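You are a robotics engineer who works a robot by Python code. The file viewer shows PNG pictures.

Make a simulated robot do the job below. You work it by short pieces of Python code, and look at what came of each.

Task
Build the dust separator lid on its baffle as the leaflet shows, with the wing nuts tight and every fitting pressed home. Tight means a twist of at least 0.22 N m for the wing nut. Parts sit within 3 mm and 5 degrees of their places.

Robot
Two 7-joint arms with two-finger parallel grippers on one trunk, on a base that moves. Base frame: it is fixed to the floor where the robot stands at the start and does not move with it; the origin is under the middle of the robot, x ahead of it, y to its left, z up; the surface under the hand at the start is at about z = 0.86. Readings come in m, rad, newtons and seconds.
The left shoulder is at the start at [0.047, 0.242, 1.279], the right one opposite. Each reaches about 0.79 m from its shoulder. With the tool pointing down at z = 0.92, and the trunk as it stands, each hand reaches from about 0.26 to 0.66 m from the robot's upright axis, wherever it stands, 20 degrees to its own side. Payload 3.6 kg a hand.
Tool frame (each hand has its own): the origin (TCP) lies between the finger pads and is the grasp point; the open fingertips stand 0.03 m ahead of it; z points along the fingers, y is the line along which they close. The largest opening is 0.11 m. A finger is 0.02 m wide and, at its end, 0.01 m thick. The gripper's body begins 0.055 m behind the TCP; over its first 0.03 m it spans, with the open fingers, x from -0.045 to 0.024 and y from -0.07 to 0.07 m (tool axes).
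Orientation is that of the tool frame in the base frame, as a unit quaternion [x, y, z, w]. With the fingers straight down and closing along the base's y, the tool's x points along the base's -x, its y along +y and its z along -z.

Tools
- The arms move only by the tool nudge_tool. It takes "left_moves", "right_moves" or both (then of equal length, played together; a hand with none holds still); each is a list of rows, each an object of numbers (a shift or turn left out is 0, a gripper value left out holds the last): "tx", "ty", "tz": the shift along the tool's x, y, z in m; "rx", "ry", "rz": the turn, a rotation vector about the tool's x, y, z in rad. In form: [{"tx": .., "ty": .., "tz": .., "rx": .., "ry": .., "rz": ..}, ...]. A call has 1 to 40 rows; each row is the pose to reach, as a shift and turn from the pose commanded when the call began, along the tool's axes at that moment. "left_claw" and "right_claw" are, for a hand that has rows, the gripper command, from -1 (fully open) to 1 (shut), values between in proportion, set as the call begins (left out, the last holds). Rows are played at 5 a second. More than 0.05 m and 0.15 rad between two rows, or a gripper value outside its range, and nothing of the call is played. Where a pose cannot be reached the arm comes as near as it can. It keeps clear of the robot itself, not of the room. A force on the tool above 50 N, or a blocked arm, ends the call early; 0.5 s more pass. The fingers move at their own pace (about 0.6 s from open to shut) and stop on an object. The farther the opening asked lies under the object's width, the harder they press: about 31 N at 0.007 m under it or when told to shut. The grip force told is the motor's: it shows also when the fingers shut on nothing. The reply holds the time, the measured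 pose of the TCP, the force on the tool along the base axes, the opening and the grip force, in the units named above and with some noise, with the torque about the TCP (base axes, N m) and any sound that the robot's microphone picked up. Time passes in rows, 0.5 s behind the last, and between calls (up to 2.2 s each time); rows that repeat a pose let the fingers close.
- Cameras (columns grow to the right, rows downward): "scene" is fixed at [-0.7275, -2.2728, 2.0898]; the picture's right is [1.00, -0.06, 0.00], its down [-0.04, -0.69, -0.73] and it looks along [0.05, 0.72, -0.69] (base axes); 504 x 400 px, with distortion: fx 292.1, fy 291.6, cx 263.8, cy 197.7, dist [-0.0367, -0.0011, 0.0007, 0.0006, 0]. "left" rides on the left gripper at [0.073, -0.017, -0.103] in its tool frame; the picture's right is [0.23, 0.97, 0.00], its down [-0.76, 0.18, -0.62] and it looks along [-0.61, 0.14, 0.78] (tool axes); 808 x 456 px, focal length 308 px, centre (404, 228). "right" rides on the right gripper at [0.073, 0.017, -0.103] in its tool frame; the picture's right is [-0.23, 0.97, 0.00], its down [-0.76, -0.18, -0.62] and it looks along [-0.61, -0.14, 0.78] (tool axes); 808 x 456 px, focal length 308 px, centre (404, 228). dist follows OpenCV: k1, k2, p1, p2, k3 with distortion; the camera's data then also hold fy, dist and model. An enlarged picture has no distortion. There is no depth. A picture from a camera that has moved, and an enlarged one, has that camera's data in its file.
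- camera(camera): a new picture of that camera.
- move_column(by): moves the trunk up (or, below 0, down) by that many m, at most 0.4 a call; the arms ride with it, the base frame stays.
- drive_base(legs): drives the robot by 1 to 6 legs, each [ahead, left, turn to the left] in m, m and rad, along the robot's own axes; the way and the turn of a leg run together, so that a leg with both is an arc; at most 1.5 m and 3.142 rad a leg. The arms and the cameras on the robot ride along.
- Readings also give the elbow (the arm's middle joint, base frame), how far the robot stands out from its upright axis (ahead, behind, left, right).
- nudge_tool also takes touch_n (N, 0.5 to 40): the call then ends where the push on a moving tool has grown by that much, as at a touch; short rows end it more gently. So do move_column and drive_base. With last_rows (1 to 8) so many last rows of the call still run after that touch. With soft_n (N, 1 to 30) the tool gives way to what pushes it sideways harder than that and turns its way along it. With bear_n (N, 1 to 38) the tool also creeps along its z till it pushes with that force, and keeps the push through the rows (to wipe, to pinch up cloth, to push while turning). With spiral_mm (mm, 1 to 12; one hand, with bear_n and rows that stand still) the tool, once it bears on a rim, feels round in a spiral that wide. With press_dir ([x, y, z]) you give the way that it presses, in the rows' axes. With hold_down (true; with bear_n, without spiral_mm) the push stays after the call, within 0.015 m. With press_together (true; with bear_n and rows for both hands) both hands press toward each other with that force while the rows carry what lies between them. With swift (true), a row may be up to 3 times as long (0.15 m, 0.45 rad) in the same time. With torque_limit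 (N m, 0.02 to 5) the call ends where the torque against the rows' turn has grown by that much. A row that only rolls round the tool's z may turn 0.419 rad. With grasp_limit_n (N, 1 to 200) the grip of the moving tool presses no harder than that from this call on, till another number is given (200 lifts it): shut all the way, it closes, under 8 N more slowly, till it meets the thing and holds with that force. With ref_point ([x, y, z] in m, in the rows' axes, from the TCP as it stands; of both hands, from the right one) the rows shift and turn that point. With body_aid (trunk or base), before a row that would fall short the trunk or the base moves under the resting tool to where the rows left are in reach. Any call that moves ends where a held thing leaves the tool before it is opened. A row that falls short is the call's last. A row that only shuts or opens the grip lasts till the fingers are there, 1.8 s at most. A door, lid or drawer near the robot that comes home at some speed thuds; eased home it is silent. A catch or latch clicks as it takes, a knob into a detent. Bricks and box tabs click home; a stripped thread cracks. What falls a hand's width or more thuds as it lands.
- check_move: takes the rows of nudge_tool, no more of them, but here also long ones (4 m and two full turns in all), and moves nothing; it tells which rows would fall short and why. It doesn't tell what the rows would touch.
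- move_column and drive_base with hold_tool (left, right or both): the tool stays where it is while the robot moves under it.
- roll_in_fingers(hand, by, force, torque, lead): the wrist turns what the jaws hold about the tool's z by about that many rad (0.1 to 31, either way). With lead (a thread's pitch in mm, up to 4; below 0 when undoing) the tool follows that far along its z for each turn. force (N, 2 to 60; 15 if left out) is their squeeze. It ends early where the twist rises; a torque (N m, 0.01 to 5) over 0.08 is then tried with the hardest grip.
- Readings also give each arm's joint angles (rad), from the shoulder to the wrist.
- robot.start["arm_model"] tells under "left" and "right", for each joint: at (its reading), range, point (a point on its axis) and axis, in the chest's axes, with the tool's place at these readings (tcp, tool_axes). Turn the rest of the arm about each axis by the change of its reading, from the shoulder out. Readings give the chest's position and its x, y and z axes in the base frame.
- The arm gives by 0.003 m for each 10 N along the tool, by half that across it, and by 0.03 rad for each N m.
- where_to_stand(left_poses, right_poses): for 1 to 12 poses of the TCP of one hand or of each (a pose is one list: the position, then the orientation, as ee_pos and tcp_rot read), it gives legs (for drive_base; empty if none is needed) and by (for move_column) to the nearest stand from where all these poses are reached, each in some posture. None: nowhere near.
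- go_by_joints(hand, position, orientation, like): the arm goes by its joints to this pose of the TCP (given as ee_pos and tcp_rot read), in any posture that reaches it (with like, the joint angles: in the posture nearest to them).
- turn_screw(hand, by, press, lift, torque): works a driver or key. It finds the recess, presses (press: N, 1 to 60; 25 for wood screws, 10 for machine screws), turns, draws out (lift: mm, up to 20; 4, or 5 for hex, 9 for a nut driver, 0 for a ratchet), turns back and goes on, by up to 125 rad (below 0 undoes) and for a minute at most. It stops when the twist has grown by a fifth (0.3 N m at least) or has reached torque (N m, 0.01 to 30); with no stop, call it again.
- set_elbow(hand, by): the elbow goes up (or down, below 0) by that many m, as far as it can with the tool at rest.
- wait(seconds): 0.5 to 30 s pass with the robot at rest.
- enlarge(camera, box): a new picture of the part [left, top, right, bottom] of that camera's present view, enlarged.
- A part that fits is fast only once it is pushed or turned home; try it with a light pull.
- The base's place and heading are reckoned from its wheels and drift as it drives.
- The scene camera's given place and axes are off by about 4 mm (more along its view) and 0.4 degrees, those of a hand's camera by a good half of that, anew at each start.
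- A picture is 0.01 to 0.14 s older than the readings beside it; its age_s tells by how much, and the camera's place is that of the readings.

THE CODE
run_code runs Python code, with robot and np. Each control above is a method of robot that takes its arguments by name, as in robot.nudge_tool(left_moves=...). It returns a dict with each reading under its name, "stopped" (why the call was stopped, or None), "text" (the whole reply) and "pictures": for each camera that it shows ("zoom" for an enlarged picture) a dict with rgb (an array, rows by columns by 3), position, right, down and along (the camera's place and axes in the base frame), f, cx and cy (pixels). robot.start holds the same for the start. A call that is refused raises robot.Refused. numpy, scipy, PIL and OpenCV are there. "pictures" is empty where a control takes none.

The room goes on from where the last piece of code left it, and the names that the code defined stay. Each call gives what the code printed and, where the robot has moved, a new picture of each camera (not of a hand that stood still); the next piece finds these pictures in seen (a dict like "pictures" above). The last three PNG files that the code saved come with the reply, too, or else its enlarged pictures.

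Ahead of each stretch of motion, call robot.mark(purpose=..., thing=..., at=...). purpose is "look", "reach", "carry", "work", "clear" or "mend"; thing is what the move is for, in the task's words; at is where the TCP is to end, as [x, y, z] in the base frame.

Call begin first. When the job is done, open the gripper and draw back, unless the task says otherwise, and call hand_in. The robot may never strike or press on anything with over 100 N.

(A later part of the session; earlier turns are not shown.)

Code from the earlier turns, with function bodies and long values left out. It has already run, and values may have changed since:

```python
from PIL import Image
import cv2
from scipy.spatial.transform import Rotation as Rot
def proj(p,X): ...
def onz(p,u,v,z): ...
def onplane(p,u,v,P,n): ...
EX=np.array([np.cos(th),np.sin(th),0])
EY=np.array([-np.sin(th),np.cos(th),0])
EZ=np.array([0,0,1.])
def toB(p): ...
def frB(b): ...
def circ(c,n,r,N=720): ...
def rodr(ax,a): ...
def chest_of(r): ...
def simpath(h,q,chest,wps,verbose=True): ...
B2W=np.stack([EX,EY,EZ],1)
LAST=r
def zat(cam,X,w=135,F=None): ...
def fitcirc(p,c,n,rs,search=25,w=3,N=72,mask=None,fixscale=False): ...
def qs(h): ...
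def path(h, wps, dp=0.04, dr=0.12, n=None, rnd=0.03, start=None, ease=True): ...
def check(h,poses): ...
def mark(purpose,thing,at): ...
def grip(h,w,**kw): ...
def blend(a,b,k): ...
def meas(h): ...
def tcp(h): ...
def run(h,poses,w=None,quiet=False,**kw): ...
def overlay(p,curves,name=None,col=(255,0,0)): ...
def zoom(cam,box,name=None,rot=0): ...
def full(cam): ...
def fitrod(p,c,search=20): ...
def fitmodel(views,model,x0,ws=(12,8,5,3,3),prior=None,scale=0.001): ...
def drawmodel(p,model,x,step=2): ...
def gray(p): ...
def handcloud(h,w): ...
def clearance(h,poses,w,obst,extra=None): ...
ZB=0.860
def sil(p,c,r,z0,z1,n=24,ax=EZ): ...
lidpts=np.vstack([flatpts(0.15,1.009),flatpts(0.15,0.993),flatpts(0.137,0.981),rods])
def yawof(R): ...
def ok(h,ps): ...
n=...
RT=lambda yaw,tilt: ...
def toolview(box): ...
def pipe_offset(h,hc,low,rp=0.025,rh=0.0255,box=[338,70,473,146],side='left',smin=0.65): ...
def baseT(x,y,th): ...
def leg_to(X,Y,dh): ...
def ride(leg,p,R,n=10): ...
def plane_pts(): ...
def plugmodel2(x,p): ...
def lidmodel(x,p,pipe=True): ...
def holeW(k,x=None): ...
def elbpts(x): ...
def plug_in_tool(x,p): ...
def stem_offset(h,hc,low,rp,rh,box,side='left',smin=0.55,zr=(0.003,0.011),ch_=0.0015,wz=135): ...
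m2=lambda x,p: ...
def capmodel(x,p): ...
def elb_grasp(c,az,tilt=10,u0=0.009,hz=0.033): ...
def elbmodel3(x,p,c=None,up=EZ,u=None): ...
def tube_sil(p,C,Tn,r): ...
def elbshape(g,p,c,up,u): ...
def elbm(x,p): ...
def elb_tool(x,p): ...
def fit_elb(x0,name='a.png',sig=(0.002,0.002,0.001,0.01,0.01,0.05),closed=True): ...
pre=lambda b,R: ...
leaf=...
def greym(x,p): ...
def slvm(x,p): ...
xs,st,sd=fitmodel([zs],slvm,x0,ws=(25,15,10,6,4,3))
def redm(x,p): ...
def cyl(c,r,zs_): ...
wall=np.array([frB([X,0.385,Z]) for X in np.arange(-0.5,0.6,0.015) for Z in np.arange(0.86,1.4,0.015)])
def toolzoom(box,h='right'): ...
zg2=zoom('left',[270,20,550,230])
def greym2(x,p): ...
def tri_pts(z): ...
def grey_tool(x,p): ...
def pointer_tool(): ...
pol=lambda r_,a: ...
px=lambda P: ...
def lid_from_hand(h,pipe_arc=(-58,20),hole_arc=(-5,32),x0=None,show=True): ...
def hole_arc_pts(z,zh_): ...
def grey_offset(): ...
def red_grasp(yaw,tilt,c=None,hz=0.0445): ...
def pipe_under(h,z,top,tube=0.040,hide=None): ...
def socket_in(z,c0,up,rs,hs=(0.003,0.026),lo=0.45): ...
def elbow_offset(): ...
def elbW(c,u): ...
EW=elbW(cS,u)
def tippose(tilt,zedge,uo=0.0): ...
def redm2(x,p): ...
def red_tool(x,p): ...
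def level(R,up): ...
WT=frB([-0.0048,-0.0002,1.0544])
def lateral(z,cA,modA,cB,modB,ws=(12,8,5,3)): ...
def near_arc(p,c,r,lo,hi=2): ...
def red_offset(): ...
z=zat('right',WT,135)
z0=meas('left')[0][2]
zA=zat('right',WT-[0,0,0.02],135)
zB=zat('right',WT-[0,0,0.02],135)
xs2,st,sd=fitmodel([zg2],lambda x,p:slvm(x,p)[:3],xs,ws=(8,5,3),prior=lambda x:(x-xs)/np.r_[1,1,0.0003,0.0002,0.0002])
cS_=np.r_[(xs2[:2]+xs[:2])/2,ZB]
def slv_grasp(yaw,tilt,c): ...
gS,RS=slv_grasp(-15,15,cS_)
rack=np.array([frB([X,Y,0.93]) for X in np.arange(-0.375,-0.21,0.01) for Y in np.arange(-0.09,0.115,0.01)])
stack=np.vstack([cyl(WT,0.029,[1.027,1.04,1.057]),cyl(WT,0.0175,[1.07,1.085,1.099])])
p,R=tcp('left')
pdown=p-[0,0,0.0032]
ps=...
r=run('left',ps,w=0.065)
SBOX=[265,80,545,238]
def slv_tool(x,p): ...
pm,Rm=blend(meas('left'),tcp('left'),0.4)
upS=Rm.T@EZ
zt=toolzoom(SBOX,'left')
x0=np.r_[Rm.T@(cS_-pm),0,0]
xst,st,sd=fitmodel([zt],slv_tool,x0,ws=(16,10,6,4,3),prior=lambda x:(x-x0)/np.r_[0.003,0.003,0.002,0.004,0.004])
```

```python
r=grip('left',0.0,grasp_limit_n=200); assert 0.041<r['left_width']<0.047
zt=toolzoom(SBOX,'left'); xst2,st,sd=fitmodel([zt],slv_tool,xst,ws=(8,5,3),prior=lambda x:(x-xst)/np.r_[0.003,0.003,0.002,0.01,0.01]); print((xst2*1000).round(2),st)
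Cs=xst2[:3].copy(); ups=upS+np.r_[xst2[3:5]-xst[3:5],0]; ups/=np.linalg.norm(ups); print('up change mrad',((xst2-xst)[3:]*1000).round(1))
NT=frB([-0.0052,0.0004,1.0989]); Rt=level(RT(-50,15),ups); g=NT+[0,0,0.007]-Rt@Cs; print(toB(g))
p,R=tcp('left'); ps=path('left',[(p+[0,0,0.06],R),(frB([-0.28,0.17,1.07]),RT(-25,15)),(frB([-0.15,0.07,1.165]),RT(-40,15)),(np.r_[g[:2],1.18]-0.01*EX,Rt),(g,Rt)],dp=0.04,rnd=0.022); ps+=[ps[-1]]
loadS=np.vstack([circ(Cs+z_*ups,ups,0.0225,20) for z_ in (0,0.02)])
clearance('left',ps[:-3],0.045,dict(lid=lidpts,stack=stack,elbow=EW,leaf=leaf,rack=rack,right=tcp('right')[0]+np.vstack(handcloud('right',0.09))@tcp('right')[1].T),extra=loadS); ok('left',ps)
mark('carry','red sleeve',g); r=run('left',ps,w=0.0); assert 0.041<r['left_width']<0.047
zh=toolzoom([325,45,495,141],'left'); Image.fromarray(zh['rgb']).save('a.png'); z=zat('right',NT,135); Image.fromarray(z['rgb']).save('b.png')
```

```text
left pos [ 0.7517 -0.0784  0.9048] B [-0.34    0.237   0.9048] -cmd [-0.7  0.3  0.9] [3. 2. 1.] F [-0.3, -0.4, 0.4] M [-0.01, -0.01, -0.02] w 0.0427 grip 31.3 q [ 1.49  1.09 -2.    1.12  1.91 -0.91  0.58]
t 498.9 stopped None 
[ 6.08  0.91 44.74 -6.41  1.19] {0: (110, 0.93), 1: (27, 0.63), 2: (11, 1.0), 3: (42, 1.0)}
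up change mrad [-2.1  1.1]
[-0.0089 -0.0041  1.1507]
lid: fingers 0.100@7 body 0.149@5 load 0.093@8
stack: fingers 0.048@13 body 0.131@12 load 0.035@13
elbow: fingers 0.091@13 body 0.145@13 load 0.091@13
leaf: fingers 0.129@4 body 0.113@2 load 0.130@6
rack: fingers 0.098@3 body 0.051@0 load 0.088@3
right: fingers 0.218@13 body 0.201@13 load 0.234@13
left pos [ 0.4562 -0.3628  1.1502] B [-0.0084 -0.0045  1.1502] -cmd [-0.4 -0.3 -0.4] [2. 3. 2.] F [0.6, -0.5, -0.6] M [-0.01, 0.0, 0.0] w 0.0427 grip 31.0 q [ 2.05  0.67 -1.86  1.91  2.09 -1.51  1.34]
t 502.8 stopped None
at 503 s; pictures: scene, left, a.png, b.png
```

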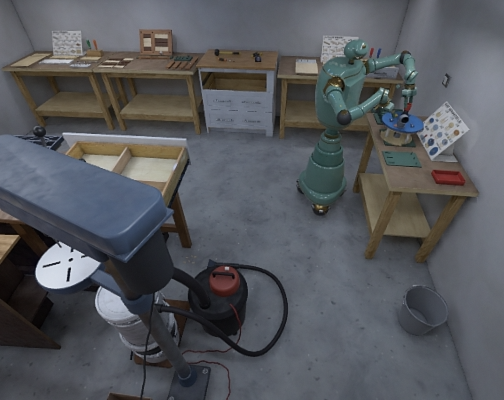

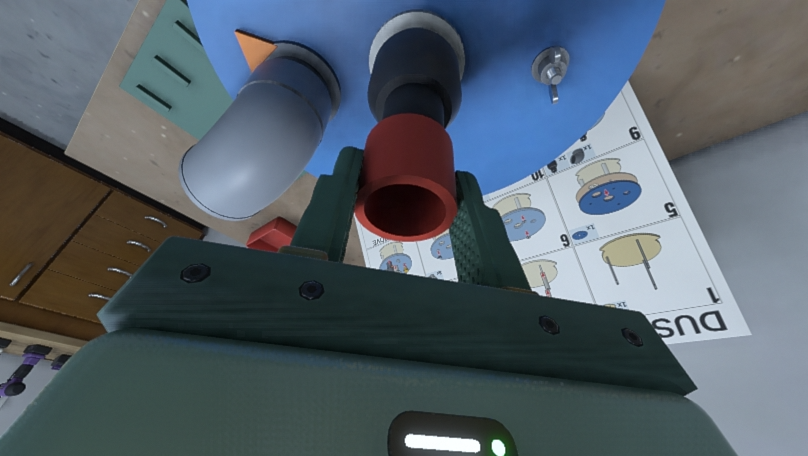

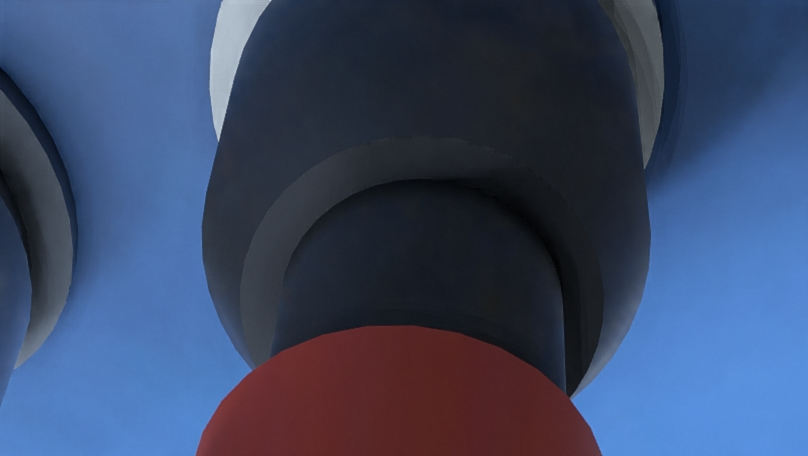

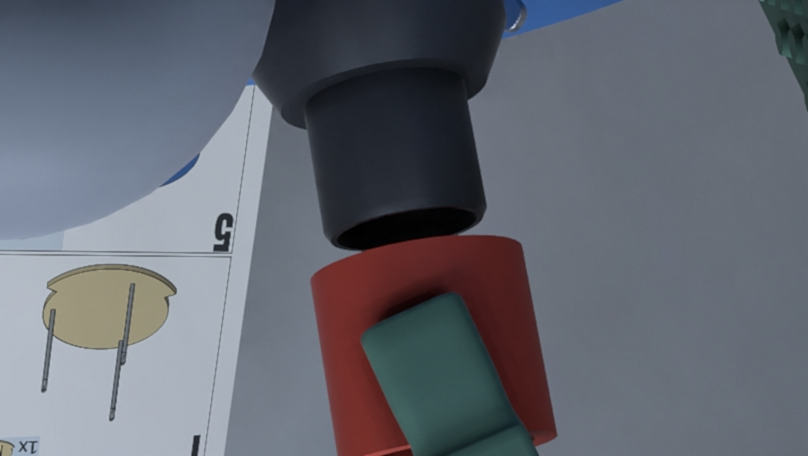

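```python
def slv_offset():
    pm,Rm=blend(meas('left'),tcp('left'),0.4); cB=pm+Rm@Cs
    sl=lambda p,c:[near_arc(p,c,0.0225,0.35)]+sil(p,c,0.0225,0.002,0.010)
    t1,e1,h1,im1=lateral(zoom('left',[310,55,510,168]),NT,lambda p,c:sil(p,c,0.0175,-0.027,-0.014)+[near_arc(p,c-[0,0,0.030],0.0175,0.3)],cB,sl)
    t2,e2,h2,im2=lateral(zat('right',NT,135),NT,lambda p,c:sil(p,c,0.0175,-0.026,-0.004)+[near_arc(p,c-[0,0,0.030],0.0175,0.3)],cB,lambda p,c:[near_arc(p,c,0.0225,0.35)]+sil(p,c,0.0225,0.002,0.03))
    e=np.linalg.solve(np.array([t1[:2],t2[:2]]),[e1,e2]); print('lateral own %.2f side %.2f gap %.1f/%.1f'%(e1*1000,e2*1000,-h1*1000,-h2*1000),'=> neck - sleeve bench',(B2W.T@np.r_[e,0]*1000).round(2))
    Image.fromarray(np.vstack([im1,im2])).save('a.png'); return np.r_[e,0]
e=slv_offset()
```

```text
[-0.51 -1.33 -0.42] {0: (19, 0.84), 1: (24, 1.0), 2: (59, 0.93)}
    [0.06 0.17 0.15] {0: (70, 1.0), 1: (24, 0.67), 2: (24, 1.0)}
    [ 0.04 -1.73 -2.82] {0: (23, 1.0), 1: (23, 1.0), 2: (70, 1.0)}
    [-0.4   0.34 -1.79] {0: (68, 0.91), 1: (24, 1.0), 2: (24, 1.0)}
lateral own -1.04 side 0.45 gap 8.2/8.7 => neck - sleeve bench [-0.38  1.18  0.  ]
at 503 s; pictures: a.png
```

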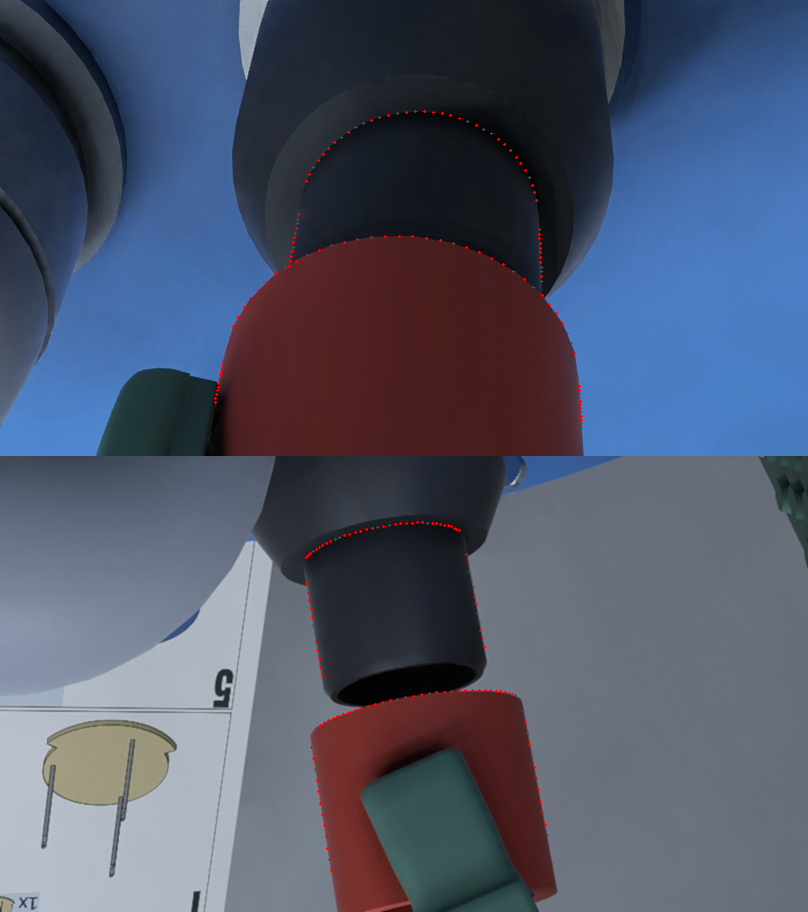

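```python
p,R=tcp('left'); z0=meas('left')[0][2]; d=e*0.75; mark('work','red sleeve',p+d-[0,0,0.038])
ps=[(p+d-[0,0,t],R) for t in (0.002,0.005,0.008,0.011,0.016,0.023,0.030,0.034,0.036,0.037,0.038,0.0388,0.0396,0.0404)]; ok('left',ps)
r=run('left',ps,w=0.0,touch_n=5); print('down',(z0-meas('left')[0][2])*1000)
z=zat('right',NT-[0,0,0.025],170); Image.fromarray(z['rgb']).save('b.png')
```

```text
left pos [ 0.458  -0.3618  1.1131] B [-0.0098 -0.0028  1.1131] -cmd [0. 0. 0.] [0. 0. 0.] F [0.0, -1.2, -1.4] M [-0.12, 0.02, -0.02] w 0.0427 grip 31.5 q [ 1.96  0.68 -1.88  1.92  1.97 -1.45  1.35]
t 506.4 stopped stopped in row 14 (left hand): the force on the tool changed by as much as was asked; the commanded pose now lies on the row's line, as far along as the tool got ['heard: snap', "stopped in row 14 (left hand): the force on the tool changed by as much as was asked; the commanded pose now lies on the row's line, as far along as the tool got"]
down 37.11647658385164
at 506 s; pictures: scene, left, b.png
```

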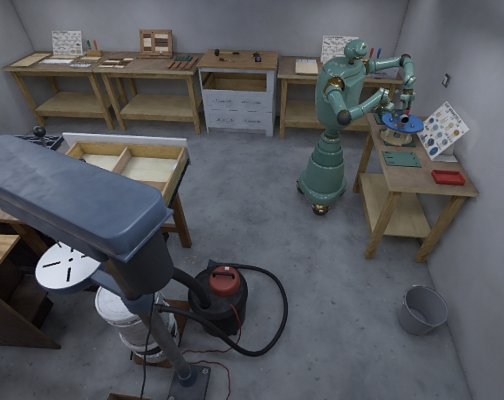

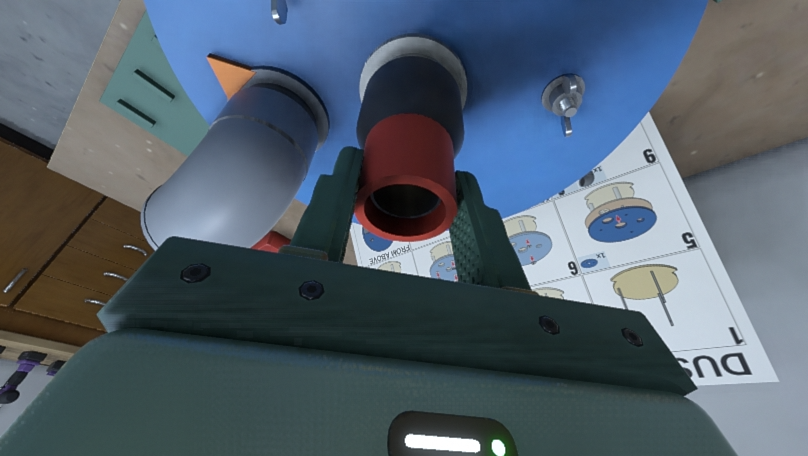

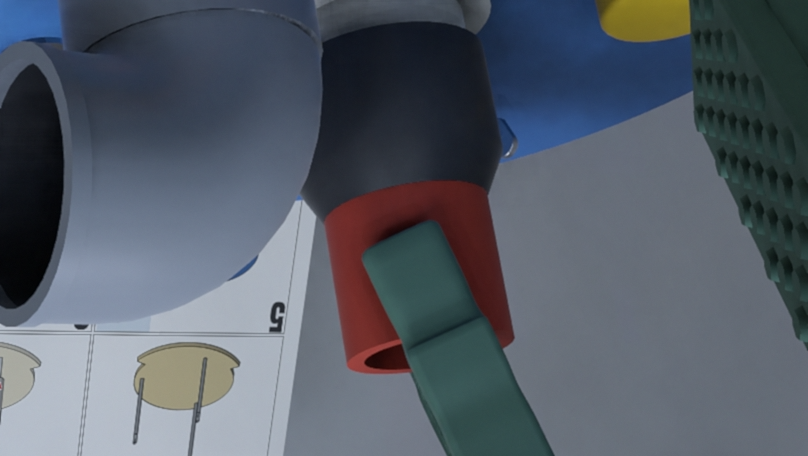

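```python
pm,Rm=blend(meas('left'),tcp('left'),0.4); p,R=tcp('left'); axis=pm+Rm@(Cs*[1,0,1]); print('sleeve bottom',toB(axis),yawof(R))
stack2=np.vstack([cyl(axis,0.029,np.arange(1.0266,1.058,0.005)),cyl(axis,0.0225,np.arange(1.069,1.1095,0.005))]); plugW=cyl(frB([-0.077,-0.045,0]),0.021,[1.0214])
lidtop=np.vstack([circ(np.r_[axis[:2],1.0094],EZ,rr,int(rr*900)) for rr in np.arange(0.06,0.151,0.01)])
nuts=np.vstack([circ(np.r_[axis[:2],1.032]+0.092*(np.cos(np.radians(a))*EX+np.sin(np.radians(a))*EY),EZ,0.02,16) for a in (-80,145,30)])
def tippose2(yaw,tilt,zedge,uo):
    Rn=RT(yaw,tilt); u=RT(yaw,0)[:,0]*-1; return np.r_[(axis+uo*u)[:2],zedge]-Rn@np.array([0.01,0,0.03]),Rn
for yw2 in (-50,-65):
    ps=[(p,R)]*2+path('left',[tippose2((yw2-50)/2,38,1.06,-0.006),tippose2(yw2,48,1.036,-0.005),tippose2(yw2,48,1.021,-0.005)],dp=0.02,dr=0.12,rnd=0.006); fin=[tippose2(yw2,48,z_,-0.005) for z_ in (1.018,1.016,1.0145,1.013,1.0115,1.010,1.0085)]
    print(yw2,len(ps)); clearance('left',ps[2:]+fin[:3],0.0612,dict(stack=stack2,elbow=EW,lid=lidtop,nuts=nuts,plug=plugW)); check('left',ps+fin)
    q=simpath('left',qs('left'),chest_of(LAST),[('mid',)+ps[5],('end',)+fin[2]])
```

```text
sleeve bottom [-0.0053  0.0008  1.0683] -49.94946252399012
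-50 9
stack: fingers 0.002@4 body 0.009@9
elbow: fingers 0.024@4 body 0.058@9
lid: fingers 0.020@9 body 0.015@9
nuts: fingers 0.018@9 body 0.032@9
plug: fingers 0.037@9 body 0.036@9
check: every row is in reach
mid      err 0.000 marg 0.26 q [ 1.82  0.84 -1.9   2.25  1.22 -1.28  1.68] elbow [-0.38 -0.01  1.3 ] wrist [-0.11 -0.09  1.24]
end      err 0.000 marg 0.22 q [ 1.62  0.88 -1.93  2.29  0.77 -1.26  1.84] elbow [-0.39 -0.01  1.25] wrist [-0.13 -0.1   1.17]
-65 10
stack: fingers 0.002@7 body 0.009@10
elbow: fingers 0.029@2 body 0.075@10
lid: fingers 0.020@10 body 0.015@10
nuts: fingers 0.018@10 body 0.032@10
plug: fingers 0.037@10 body 0.036@10
check: every row is in reach
mid      err 0.000 marg 0.30 q [ 1.81  0.88 -1.85  2.21  1.34 -1.21  1.42] elbow [-0.39 -0.01  1.3 ] wrist [-0.11 -0.07  1.25]
end      err 0.000 marg 0.27 q [ 1.56  1.   -1.85  2.24  0.79 -0.9   1.34] elbow [-0.43 -0.02  1.25] wrist [-0.15 -0.07  1.17]
at 506 s; pictures: scene
```

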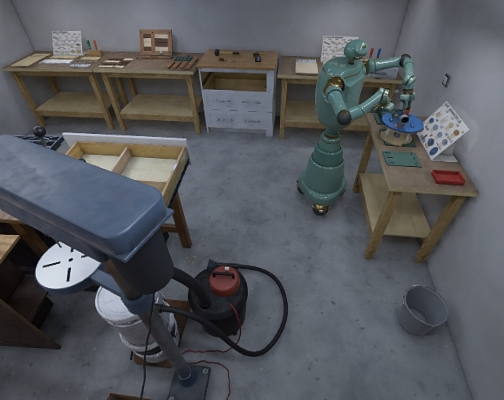

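```python
yw2=-55
ps=[(p,R)]*2+path('left',[tippose2((yw2-50)/2,38,1.06,-0.006),tippose2(yw2,48,1.036,-0.005),tippose2(yw2,48,1.022,-0.005)],dp=0.02,dr=0.12,rnd=0.006); ok('left',ps)
mark('mend','white pipe',tippose2(yw2,48,1.0144,-0.005)[0]); r=run('left',ps,w=0.068); assert np.linalg.norm(r['left_wrist_force'])<3
pm,Rm=blend(meas('left'),tcp('left'),0.4); up_=Rm.T@EZ; zt=toolzoom([235,60,575,252],'left'); c0=Rm.T@(np.r_[axis[:2],1.0144]-pm)
def fl_tool(x,pp):
    c=c0+x[0]*np.cross([0,1,0],up_)+x[1]*np.array([0,1,0])+x[2]*up_; d=pp['position']-c; d-=(d@up_)*up_; d/=np.linalg.norm(d)
    def a(z,r,lo): C=circ(c+z*up_,up_,r,120); return (C,(C-c-z*up_)@d/r>lo)
    return [a(0,0.033,0.55),a(0.0125,0.0288,0.5),a(0,0.025,0.5)]
x,st,sd=fitmodel([zt],fl_tool,np.zeros(3),ws=(8,5,3),prior=lambda x:x/0.003); print('flange centre in tool',(c0*1000).round(1),'shift',(x*1000).round(2),st); yF=c0[1]+x[1]
Image.fromarray(drawmodel(zt,fl_tool,x)).save('a.png'); z=zat('right',NT-[0,0,0.04],200); Image.fromarray(z['rgb']).save('b.png')
```

```text
left pos [ 0.4509 -0.3486  1.0494] B [-0.0215 -0.0122  1.0494] -cmd [-1.  -0.4 -0.1] [ 6. -3. -2.] F [0.5, -0.8, -0.7] M [-0.03, -0.02, 0.01] w 0.0677 grip 0.1 q [ 1.6   0.93 -1.87  2.29  0.8  -1.16  1.66]
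t 508.7 stopped None 
flange centre in tool [12.1  0.8 38.8] shift [ 3.48  0.61 -1.41] {0: (38, 0.95), 1: (38, 0.97), 2: (23, 1.0)}
at 509 s; pictures: scene, left, a.png, b.png
```

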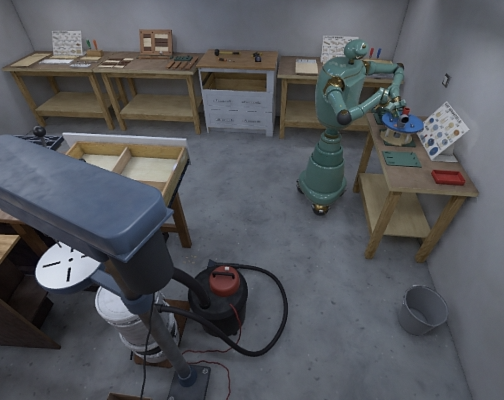

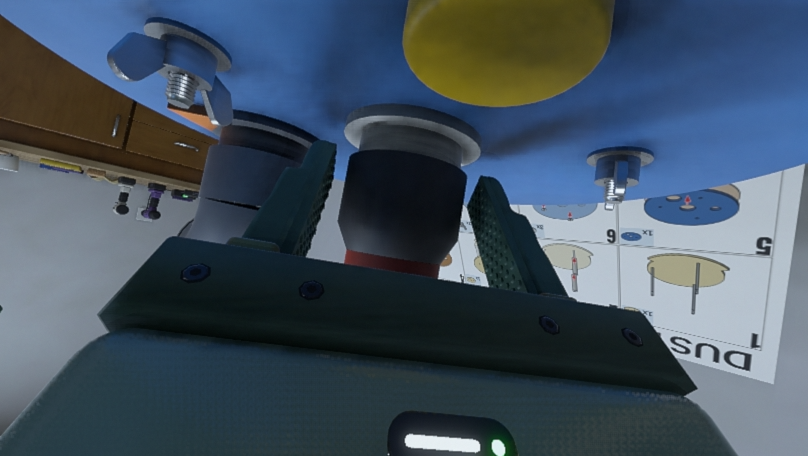

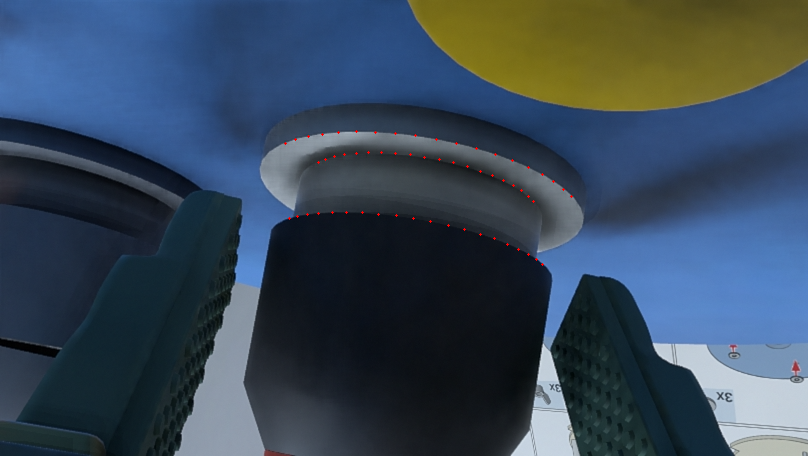

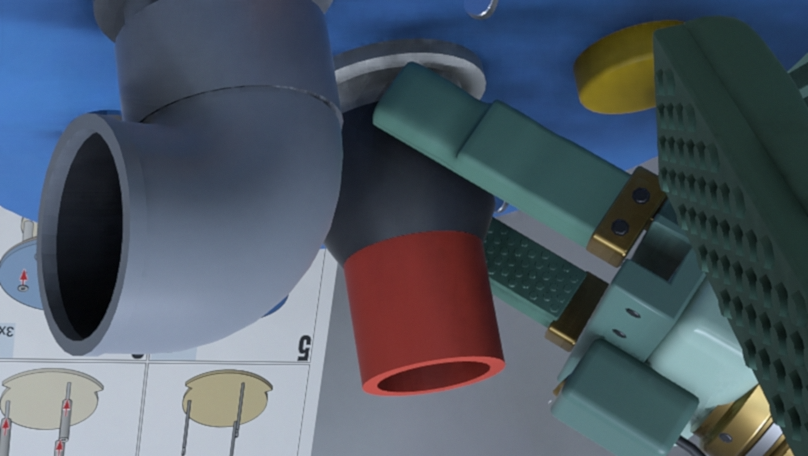

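```python
p,R=tcp('left'); z0=meas('left')[0][2]; d=R@np.array([0,0.0003,0])
ps=[(p+d-[0,0,t],R) for t in (0.001,0.003,0.005,0.0065,0.008,0.0092,0.0104,0.0116,0.0128,0.014)]
r=run('left',ps,w=0.0606,touch_n=10); pm,Rm=meas('left'); print('down',(z0-pm[2])*1000,'tip edge z',(pm+Rm@np.array([0.01,0,0.03]))[2])
z=zat('right',NT-[0,0,0.04],200); Image.fromarray(z['rgb']).save('b.png')
```

```text
left pos [ 0.4514 -0.3477  1.0421] B [-0.0224 -0.0118  1.0421] -cmd [0. 0. 0.] [0. 0. 0.] F [0.2, 0.2, 1.9] M [-0.03, 0.06, -0.02] w 0.0609 grip 0.1 q [ 1.57  0.94 -1.87  2.28  0.76 -1.14  1.66]
t 511.1 stopped stopped in row 9 (left hand): the force on the tool changed by as much as was asked; the commanded pose now lies on the row's line, as far along as the tool got ['heard: snap', "stopped in row 9 (left hand): the force on the tool changed by as much as was asked; the commanded pose now lies on the row's line, as far along as the tool got"]
down 7.293183568782835 tip edge z 1.014630385661081
at 511 s; pictures: scene, left, b.png
```

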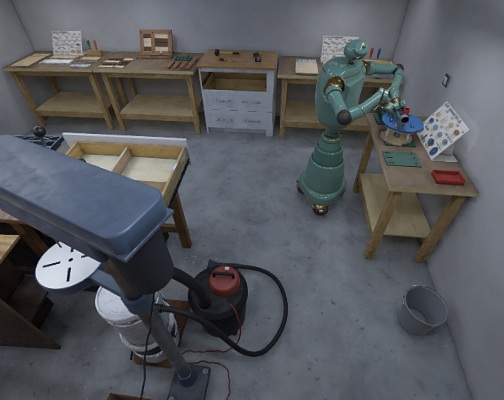

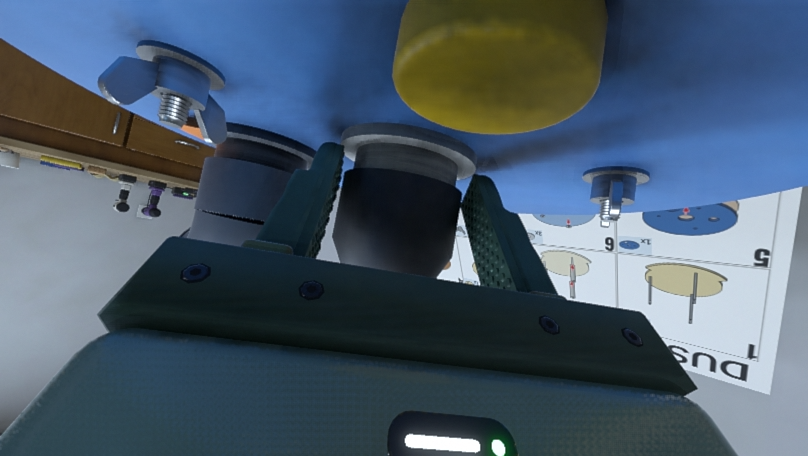

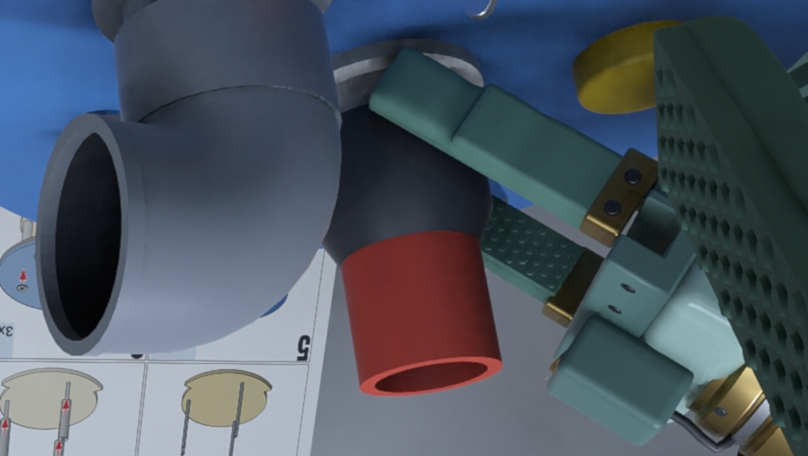

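```python
zb=zoom('left',[548,140,683,232]); Image.fromarray(zb['rgb']).save('a.png')
PB=np.r_[axis[:2],1.030]+0.092*(np.cos(np.radians(145))*EX+np.sin(np.radians(145))*EY); print(toB(PB),proj(full('left'),PB))
def spanner(yaw,tilt=24,z=1.026,c=None):
    c=PB if c is None else c; Rn=RT(yaw,tilt); t=np.radians(tilt); s=(1.026-1.0175-0.01*np.sin(t))/np.cos(t)   # pad centre line crosses the rod at wing height
    return np.r_[c[:2],z]-(0.03-s)*Rn[:,2],Rn
p,R=tcp('left'); hovB,RB=spanner(-48,z=1.056)
ps=path('left',[(p-0.085*R[:,2]+[0,0,0.002],RT(-55,44)),(hovB+[0,0,0.012]+0.02*RT(-48,0)[:,0],RT(-50,28)),(hovB,RB)],dp=0.028,dr=0.12,rnd=0.015); print(len(ps))
OB2=dict(stack=np.vstack([circ(np.r_[axis[:2],z_],EZ,r_,72) for z_,r_ in [(z_,0.029) for z_ in np.arange(1.0266,1.058,0.005)]+[(z_,0.0225) for z_ in np.arange(1.069,1.1095,0.004)]]),lid=lidtop,nuts=nuts,plug=plugW,leaf=leaf)
clearance('left',ps,0.07,OB2); check('left',ps)
for y in (-40,-50,-65,-80,-100): print(y,end=' '); clearance('left',[spanner(y)],0.028,dict(stack=OB2['stack']))
q=simpath('left',qs('left'),chest_of(LAST),[('out',)+ps[3],('hov',)+ps[-1],('a',)+spanner(-48),('b',)+spanner(-100)])
```

```text
[-0.0807  0.0535  1.03  ] [613.5673 220.4445]
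9
stack: fingers 0.006@0 body 0.023@0
lid: fingers 0.019@0 body 0.028@0
nuts: fingers 0.017@0 body 0.050@0
plug: fingers 0.041@1 body 0.049@0
leaf: fingers 0.165@8 body 0.193@8
check: every row is in reach
-40 stack: fingers 0.033@0 body 0.004@0
-50 stack: fingers 0.035@0 body 0.009@0
-65 stack: fingers 0.037@0 body 0.018@0
-80 stack: fingers 0.039@0 body 0.035@0
-100 stack: fingers 0.045@0 body 0.053@0
out      err 0.000 marg 0.00 q [ 1.78  1.1  -1.86  2.51  1.11 -1.28  1.6 ] elbow [-0.45 -0.03  1.28] wrist [-0.18 -0.12  1.24]
hov      err 0.000 marg 0.13 q [ 1.88  1.   -1.91  2.08  1.64 -1.29  1.23] elbow [-0.43 -0.02  1.31] wrist [-0.15 -0.01  1.25]
a        err 0.000 marg 0.45 q [ 1.81  0.99 -1.93  2.06  1.54 -1.23  1.24] elbow [-0.43 -0.02  1.29] wrist [-0.15 -0.01  1.22]
b        err 0.000 marg 0.47 q [ 1.72  1.03 -1.81  1.81  2.07 -1.18 -0.16] elbow [-0.44 -0.02  1.28] wrist [-0.17  0.07  1.22]
at 511 s; pictures: scene, a.png
```

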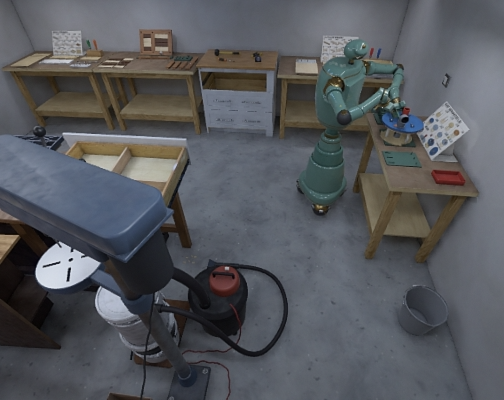

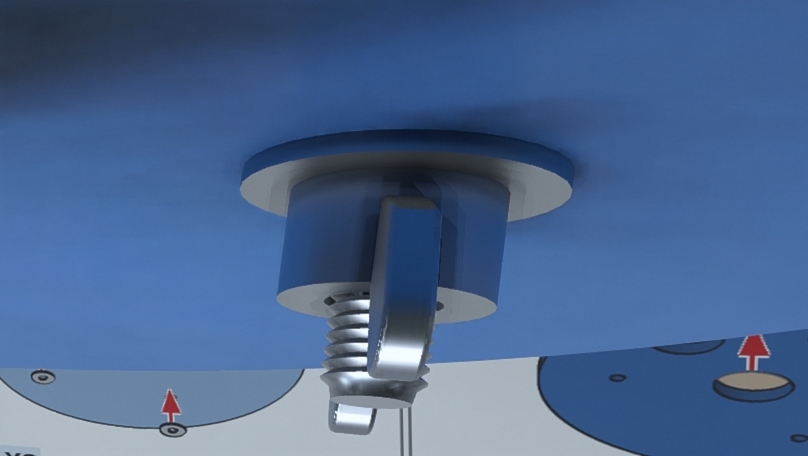

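```python
hovB,RB=spanner(-56,tilt=26,z=1.054)
ps=[(p+[0,0,0.002],R)]+path('left',[(p-0.078*R[:,2]+[0,0,0.008],RT(-56,40)),(hovB+[0,0,0.012]+0.02*RT(-56,0)[:,0],RT(-56,29)),(hovB,RB)],dp=0.026,dr=0.12,rnd=0.015,start=(p+[0,0,0.002],R))
clearance('left',ps[1:],0.072,OB2); ok('left',ps); mark('reach','wing nut',spanner(-56)[0])
r=run('left',ps,w=0.072); assert np.linalg.norm(r['left_wrist_force'])<3
zb=zat('left',PB-[0,0,0.006],135); f=fitrod(zb,PB,25); PBm=onz(zb,*f['uv'],1.030); print('rod B',toB(PBm),f['inl'])
Image.fromarray(overlay(zb,[circ(PBm,EZ,0.003,24),circ(PBm-[0,0,0.0085],EZ,0.008,40),circ(PBm-[0,0,0.0185],EZ,0.012,40)])).save('a.png')
```

```text
stack: fingers 0.007@0 body 0.023@0
lid: fingers 0.020@0 body 0.032@0
nuts: fingers 0.018@0 body 0.052@0
plug: fingers 0.042@5 body 0.052@0
leaf: fingers 0.161@8 body 0.189@8
left pos [ 0.5208 -0.291   1.0776] B [-0.0904  0.0467  1.0776] -cmd [-0.4  0.4  0.6] [ 4. -2.  1.] F [0.2, 0.2, -0.2] M [0.03, 0.01, 0.01] w 0.0718 grip 0.0 q [ 1.82  1.05 -1.88  2.07  1.62 -1.21  1.02]
t 513.5 stopped None 
rod B [-0.0784  0.0543  1.03  ] 0.9861111111111112
at 513 s; pictures: scene, left, a.png
```

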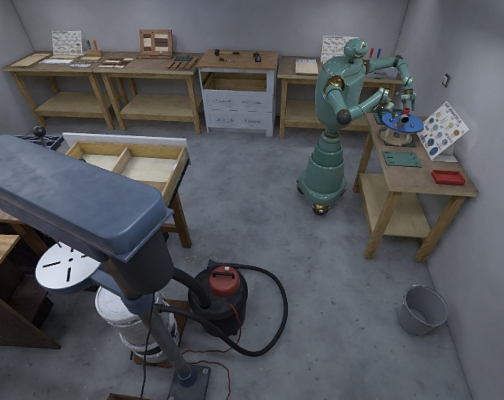

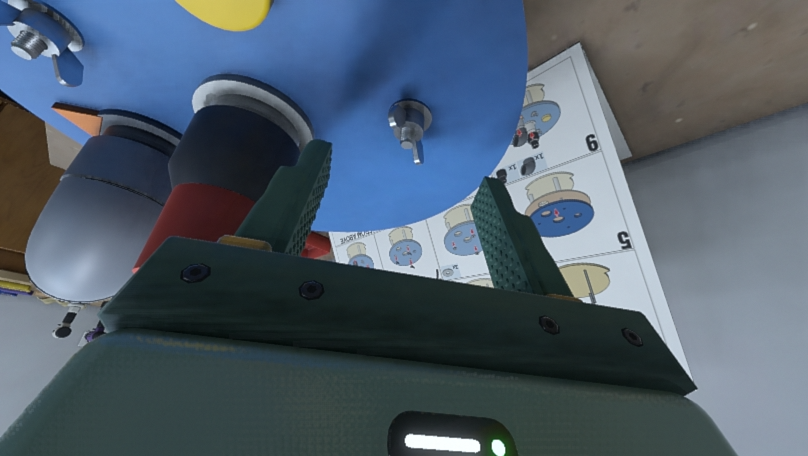

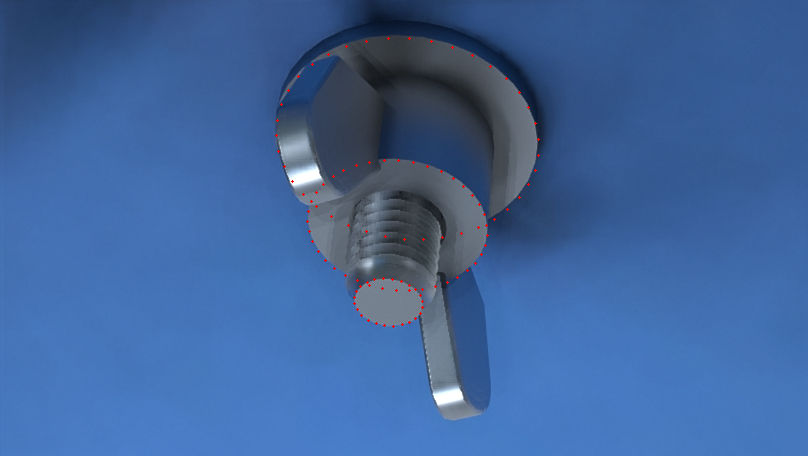

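```python
A_=onz(zb,303,180,1.031); B_=onz(zb,450,395,1.031); d=toB(A_)-toB(B_); azw=np.degrees(np.arctan2(d[1],d[0]))%360; print('near wing az',azw,'span',np.hypot(*d[:2]),'mid',toB((A_+B_)/2))
y0=azw-30-270; PB=PBm-0.001*tcp('left')[1][:,1]; PB[2]=1.030; gB,RB=spanner(y0,26); print(y0)
OB2['stack']=OB2['stack']+np.r_[(PB-(np.r_[axis[:2],1.03]+0.092*(np.cos(np.radians(145))*EX+np.sin(np.radians(145))*EY)))[:2],0]
ps=path('left',[(gB+[0,0,0.018],RB),(gB,RB)],dp=0.012,rnd=0.004); clearance('left',ps,0.036,dict(stack=OB2['stack'],lid=lidtop)); assert -66<y0<-48; ok('left',ps)
mark('reach','wing nut',gB); r=run('left',ps,w=0.036,touch_n=5); assert not r['stopped']
pm,Rm=blend(meas('left'),tcp('left'),0.4); zt=toolzoom([338,125,473,201],'left'); n=Rm.T@EZ; c0=Rm.T@(PB-pm)
f=fitcirc(zt,c0,n,[0.003],25); cT=onplane(zt,*f['uv'],c0,n); print('rod in tool',(cT*1000).round(2),'expected',(c0*1000).round(2),f['inl'])
Image.fromarray(overlay(zt,[circ(cT,n,0.003,24)])).save('a.png')
```

```text
near wing az 252.80956814810003 span 0.028358524735626847 mid [-0.0794  0.0525  1.031 ]
-47.19043185189997
stack: fingers 0.031@3 body 0.009@4
lid: fingers 0.008@4 body 0.073@4
Traceback (most recent call last):
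  File "code230", line 4, in <module>
    ps=path('left',[(gB+[0,0,0.018],RB),(gB,RB)],dp=0.012,rnd=0.004); clearance('left',ps,0.036,dict(stack=OB2['stack'],lid=lidtop)); assert -66<y0<-48; ok('left',ps)
                                                                                                                                             ^^^^^^^^^^
AssertionError
at 513 s; pictures: none, as the robot has not moved
```

```python
y0=-53.0; gB,RB=spanner(y0,26)
ps=path('left',[(gB+[0,0,0.018],RB),(gB,RB)],dp=0.012,rnd=0.004); clearance('left',ps,0.036,dict(stack=OB2['stack'],lid=lidtop)); ok('left',ps)
mark('reach','wing nut',gB); r=run('left',ps,w=0.036,touch_n=5); assert not r['stopped']
pm,Rm=blend(meas('left'),tcp('left'),0.4); zt=toolzoom([338,125,473,201],'left'); n=Rm.T@EZ; c0=Rm.T@(PB-pm)
f=fitcirc(zt,c0,n,[0.003],25); cT=onplane(zt,*f['uv'],c0,n); print('rod in tool',(cT*1000).round(2),'expected',(c0*1000).round(2),f['inl'])
Image.fromarray(overlay(zt,[circ(cT,n,0.003,24)])).save('a.png'); z=zat('right',NT-[0,0,0.02],200); Image.fromarray(z['rgb']).save('b.png')
```

```text
stack: fingers 0.033@2 body 0.011@3
lid: fingers 0.008@3 body 0.075@3
left pos [ 0.5201 -0.2936  1.0488] B [-0.0877  0.0464  1.0488] -cmd [-0.1  0.9 -0. ] [ 5. -2. -2.] F [-0.1, 1.1, 0.5] M [-0.01, -0.03, -0.02] w 0.036 grip 0.0 q [ 1.75  1.02 -1.89  2.06  1.51 -1.18  1.11]
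t 515.1 stopped None 
rod in tool [-1.97  1.17 21.89] expected [-2.46 -0.27 22.13] 1.0
at 515 s; pictures: scene, left, a.png, b.png
```

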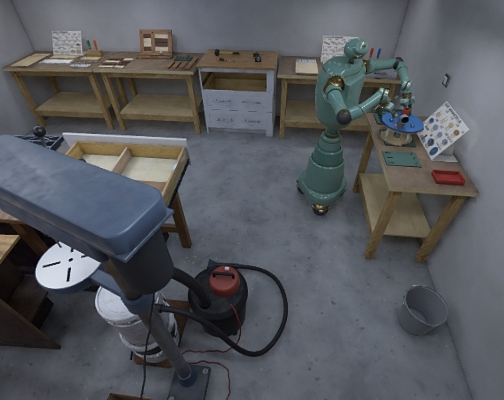

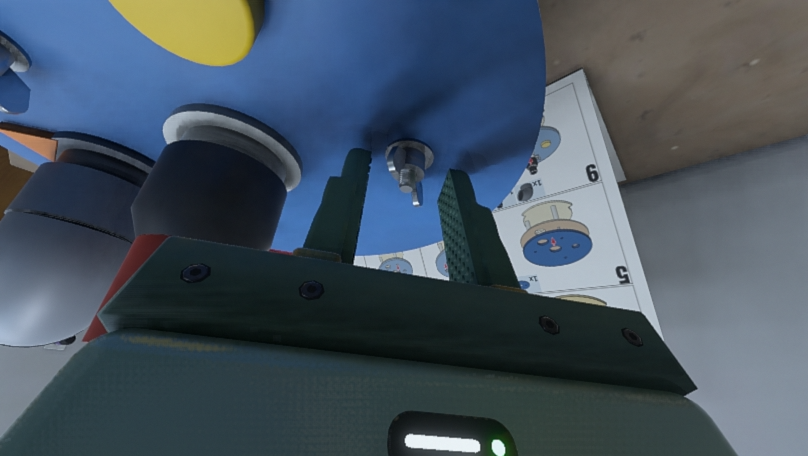

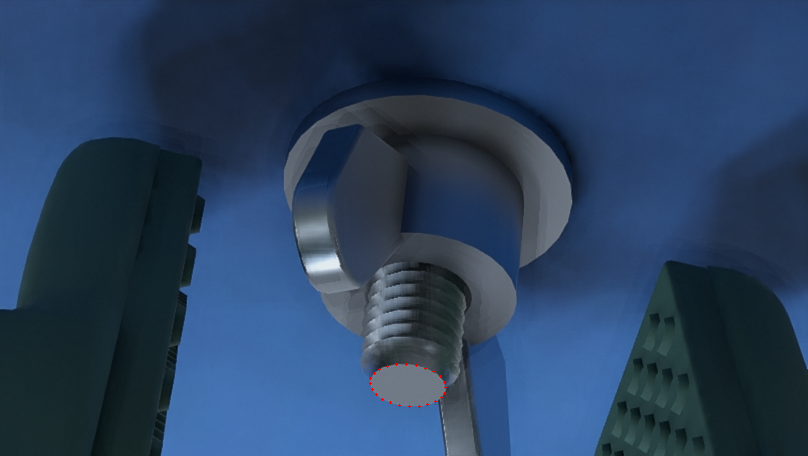

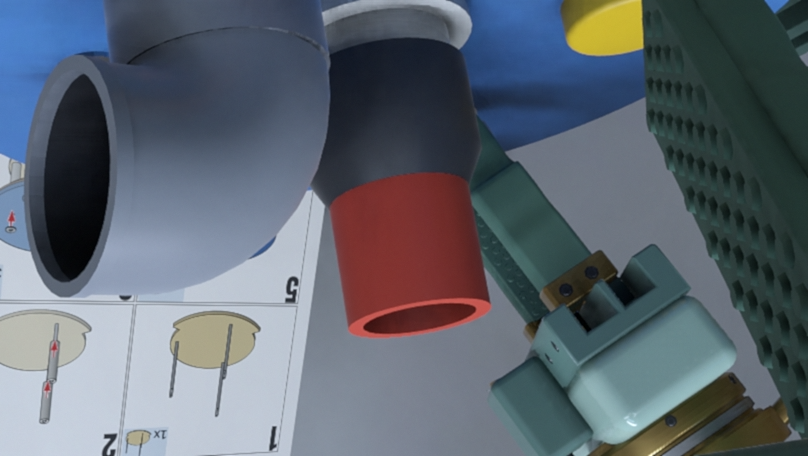

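```python
def turnB(total,step=0.05,limit=0.36,hold=0):
    p,R=tcp('left'); ax=p+R@(cT-[0,0.001,0]); ps=[(p,R)]*hold
    for t in np.arange(step,total+1e-6,step): Q=rodr(EZ,-t); ps.append((ax+Q@(p-ax),Q@R))
    ok('left',ps); R0=meas('left')[1]; r=run('left',ps,w=0.021,torque_limit=limit); print('turned',Rot.from_matrix(meas('left')[1]@R0.T).as_rotvec().round(3)); return r
zA=zoom('right',[320,60,560,195]); mark('work','wing nut',tcp('left')[0])
r=turnB(0.45,hold=1)
zB=zoom('right',[320,60,560,195]); pts=cv2.goodFeaturesToTrack(gray(zA),40,0.05,15); p1,st_,er=cv2.calcOpticalFlowPyrLK(gray(zA),gray(zB),pts,None); print('flow median px',np.median((p1-pts)[:,0],0))
Image.fromarray(np.vstack([zA['rgb'],zB['rgb']])).save('b.png'); Image.fromarray(toolzoom([338,125,473,201],'left')['rgb']).save('a.png')
```

```text
left pos [ 0.5215 -0.2939  1.049 ] B [-0.0877  0.0478  1.049 ] -cmd [0. 0. 0.] [0. 0. 0.] F [-1.9, 0.3, 0.4] M [0.03, 0.0, 0.31] w 0.0233 grip 10.1 q [ 1.74  1.04 -1.88  2.04  1.56 -1.14  0.93]
t 516.9 stopped stopped in row 5 (left hand): the torque grew by the amount asked; the commanded pose is now the measured one ['stopped in row 5 (left hand): the torque grew by the amount asked; the commanded pose is now the measured one']
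turned [ 0.005  0.001 -0.109]
flow median px [-0.3919  0.1391]
at 517 s; pictures: scene, left, b.png, a.png
```

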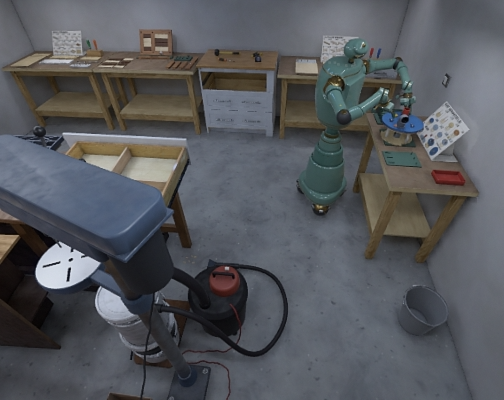

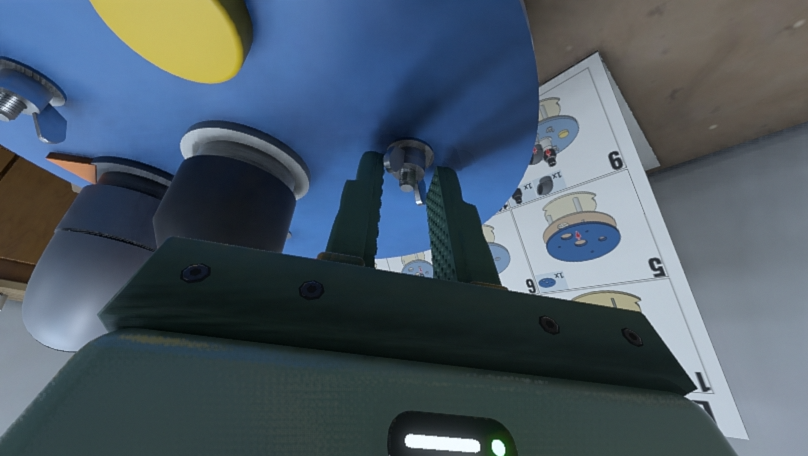

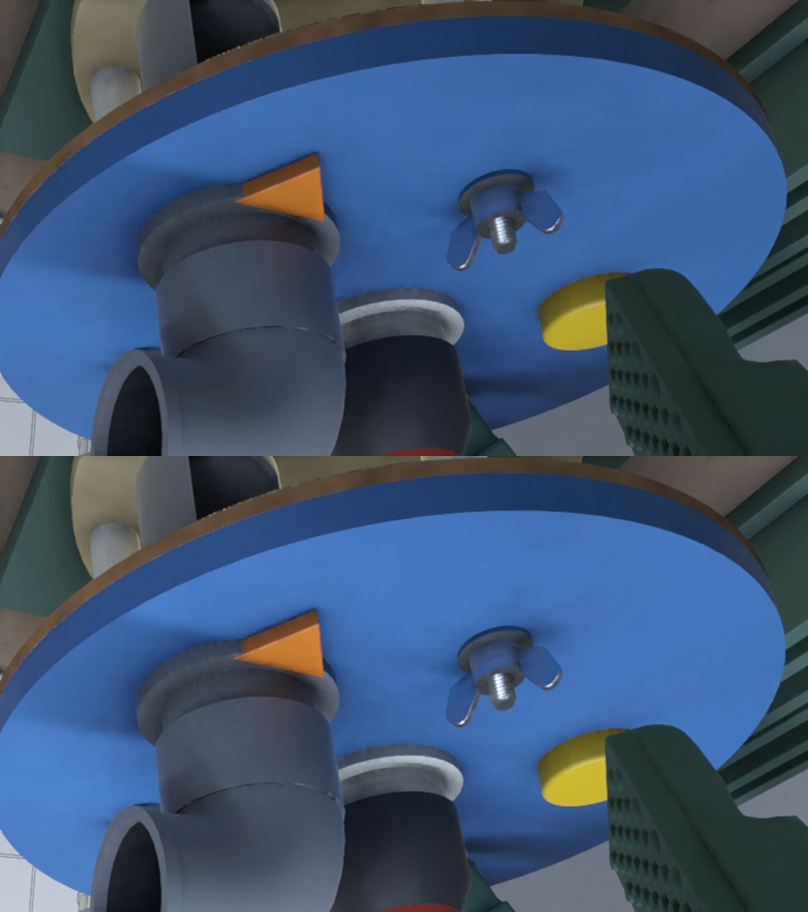

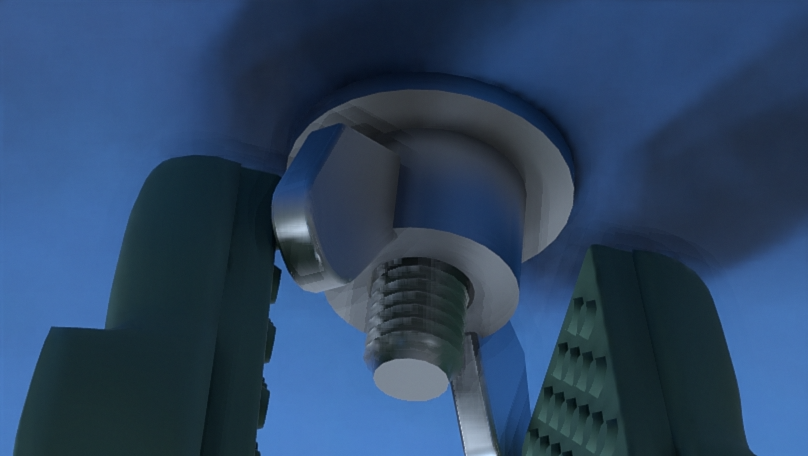

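```python
p,R=tcp('left'); gF=frB([-0.23,-0.02,1.19])
ps=[(p,R)]+path('left',[(p-0.05*R[:,2]+[0,0,0.012],R),(gF,RT(-70,30))],dp=0.032,rnd=0.015); clearance('left',ps,0.062,dict(stack=OB2['stack'],leaf=leaf)); ok('left',ps)
mark('clear','dust separator lid',gF); r=run('left',ps,w=0.062); print([l for l in r['text'].split('\n') if 'hear' in l])
z=zoom('right',[290,0,590,260]); Image.fromarray(np.ascontiguousarray(np.rot90(z['rgb'],2))).save('a.png')
z=zat('scene',frB([0,0,0.99]),70); Image.fromarray(cv2.resize(z['rgb'],None,fx=1.6,fy=1.6,interpolation=cv2.INTER_CUBIC)).save('b.png')
```

```text
stack: fingers 0.022@0 body 0.015@0
leaf: fingers 0.151@0 body 0.175@0
left pos [ 0.482  -0.1424  1.1897] B [-0.23   -0.0175  1.1897] -cmd [ 2.  -0.4 -0.2] [ -2.  -0. -13.] F [0.4, -0.6, 0.5] M [0.02, 0.0, -0.02] w 0.0622 grip 0.0 q [ 2.05  1.65 -1.64  2.37  2.2  -1.54  0.52]
t 519.5 stopped None 
[]
at 520 s; pictures: scene, left, a.png, b.png
```

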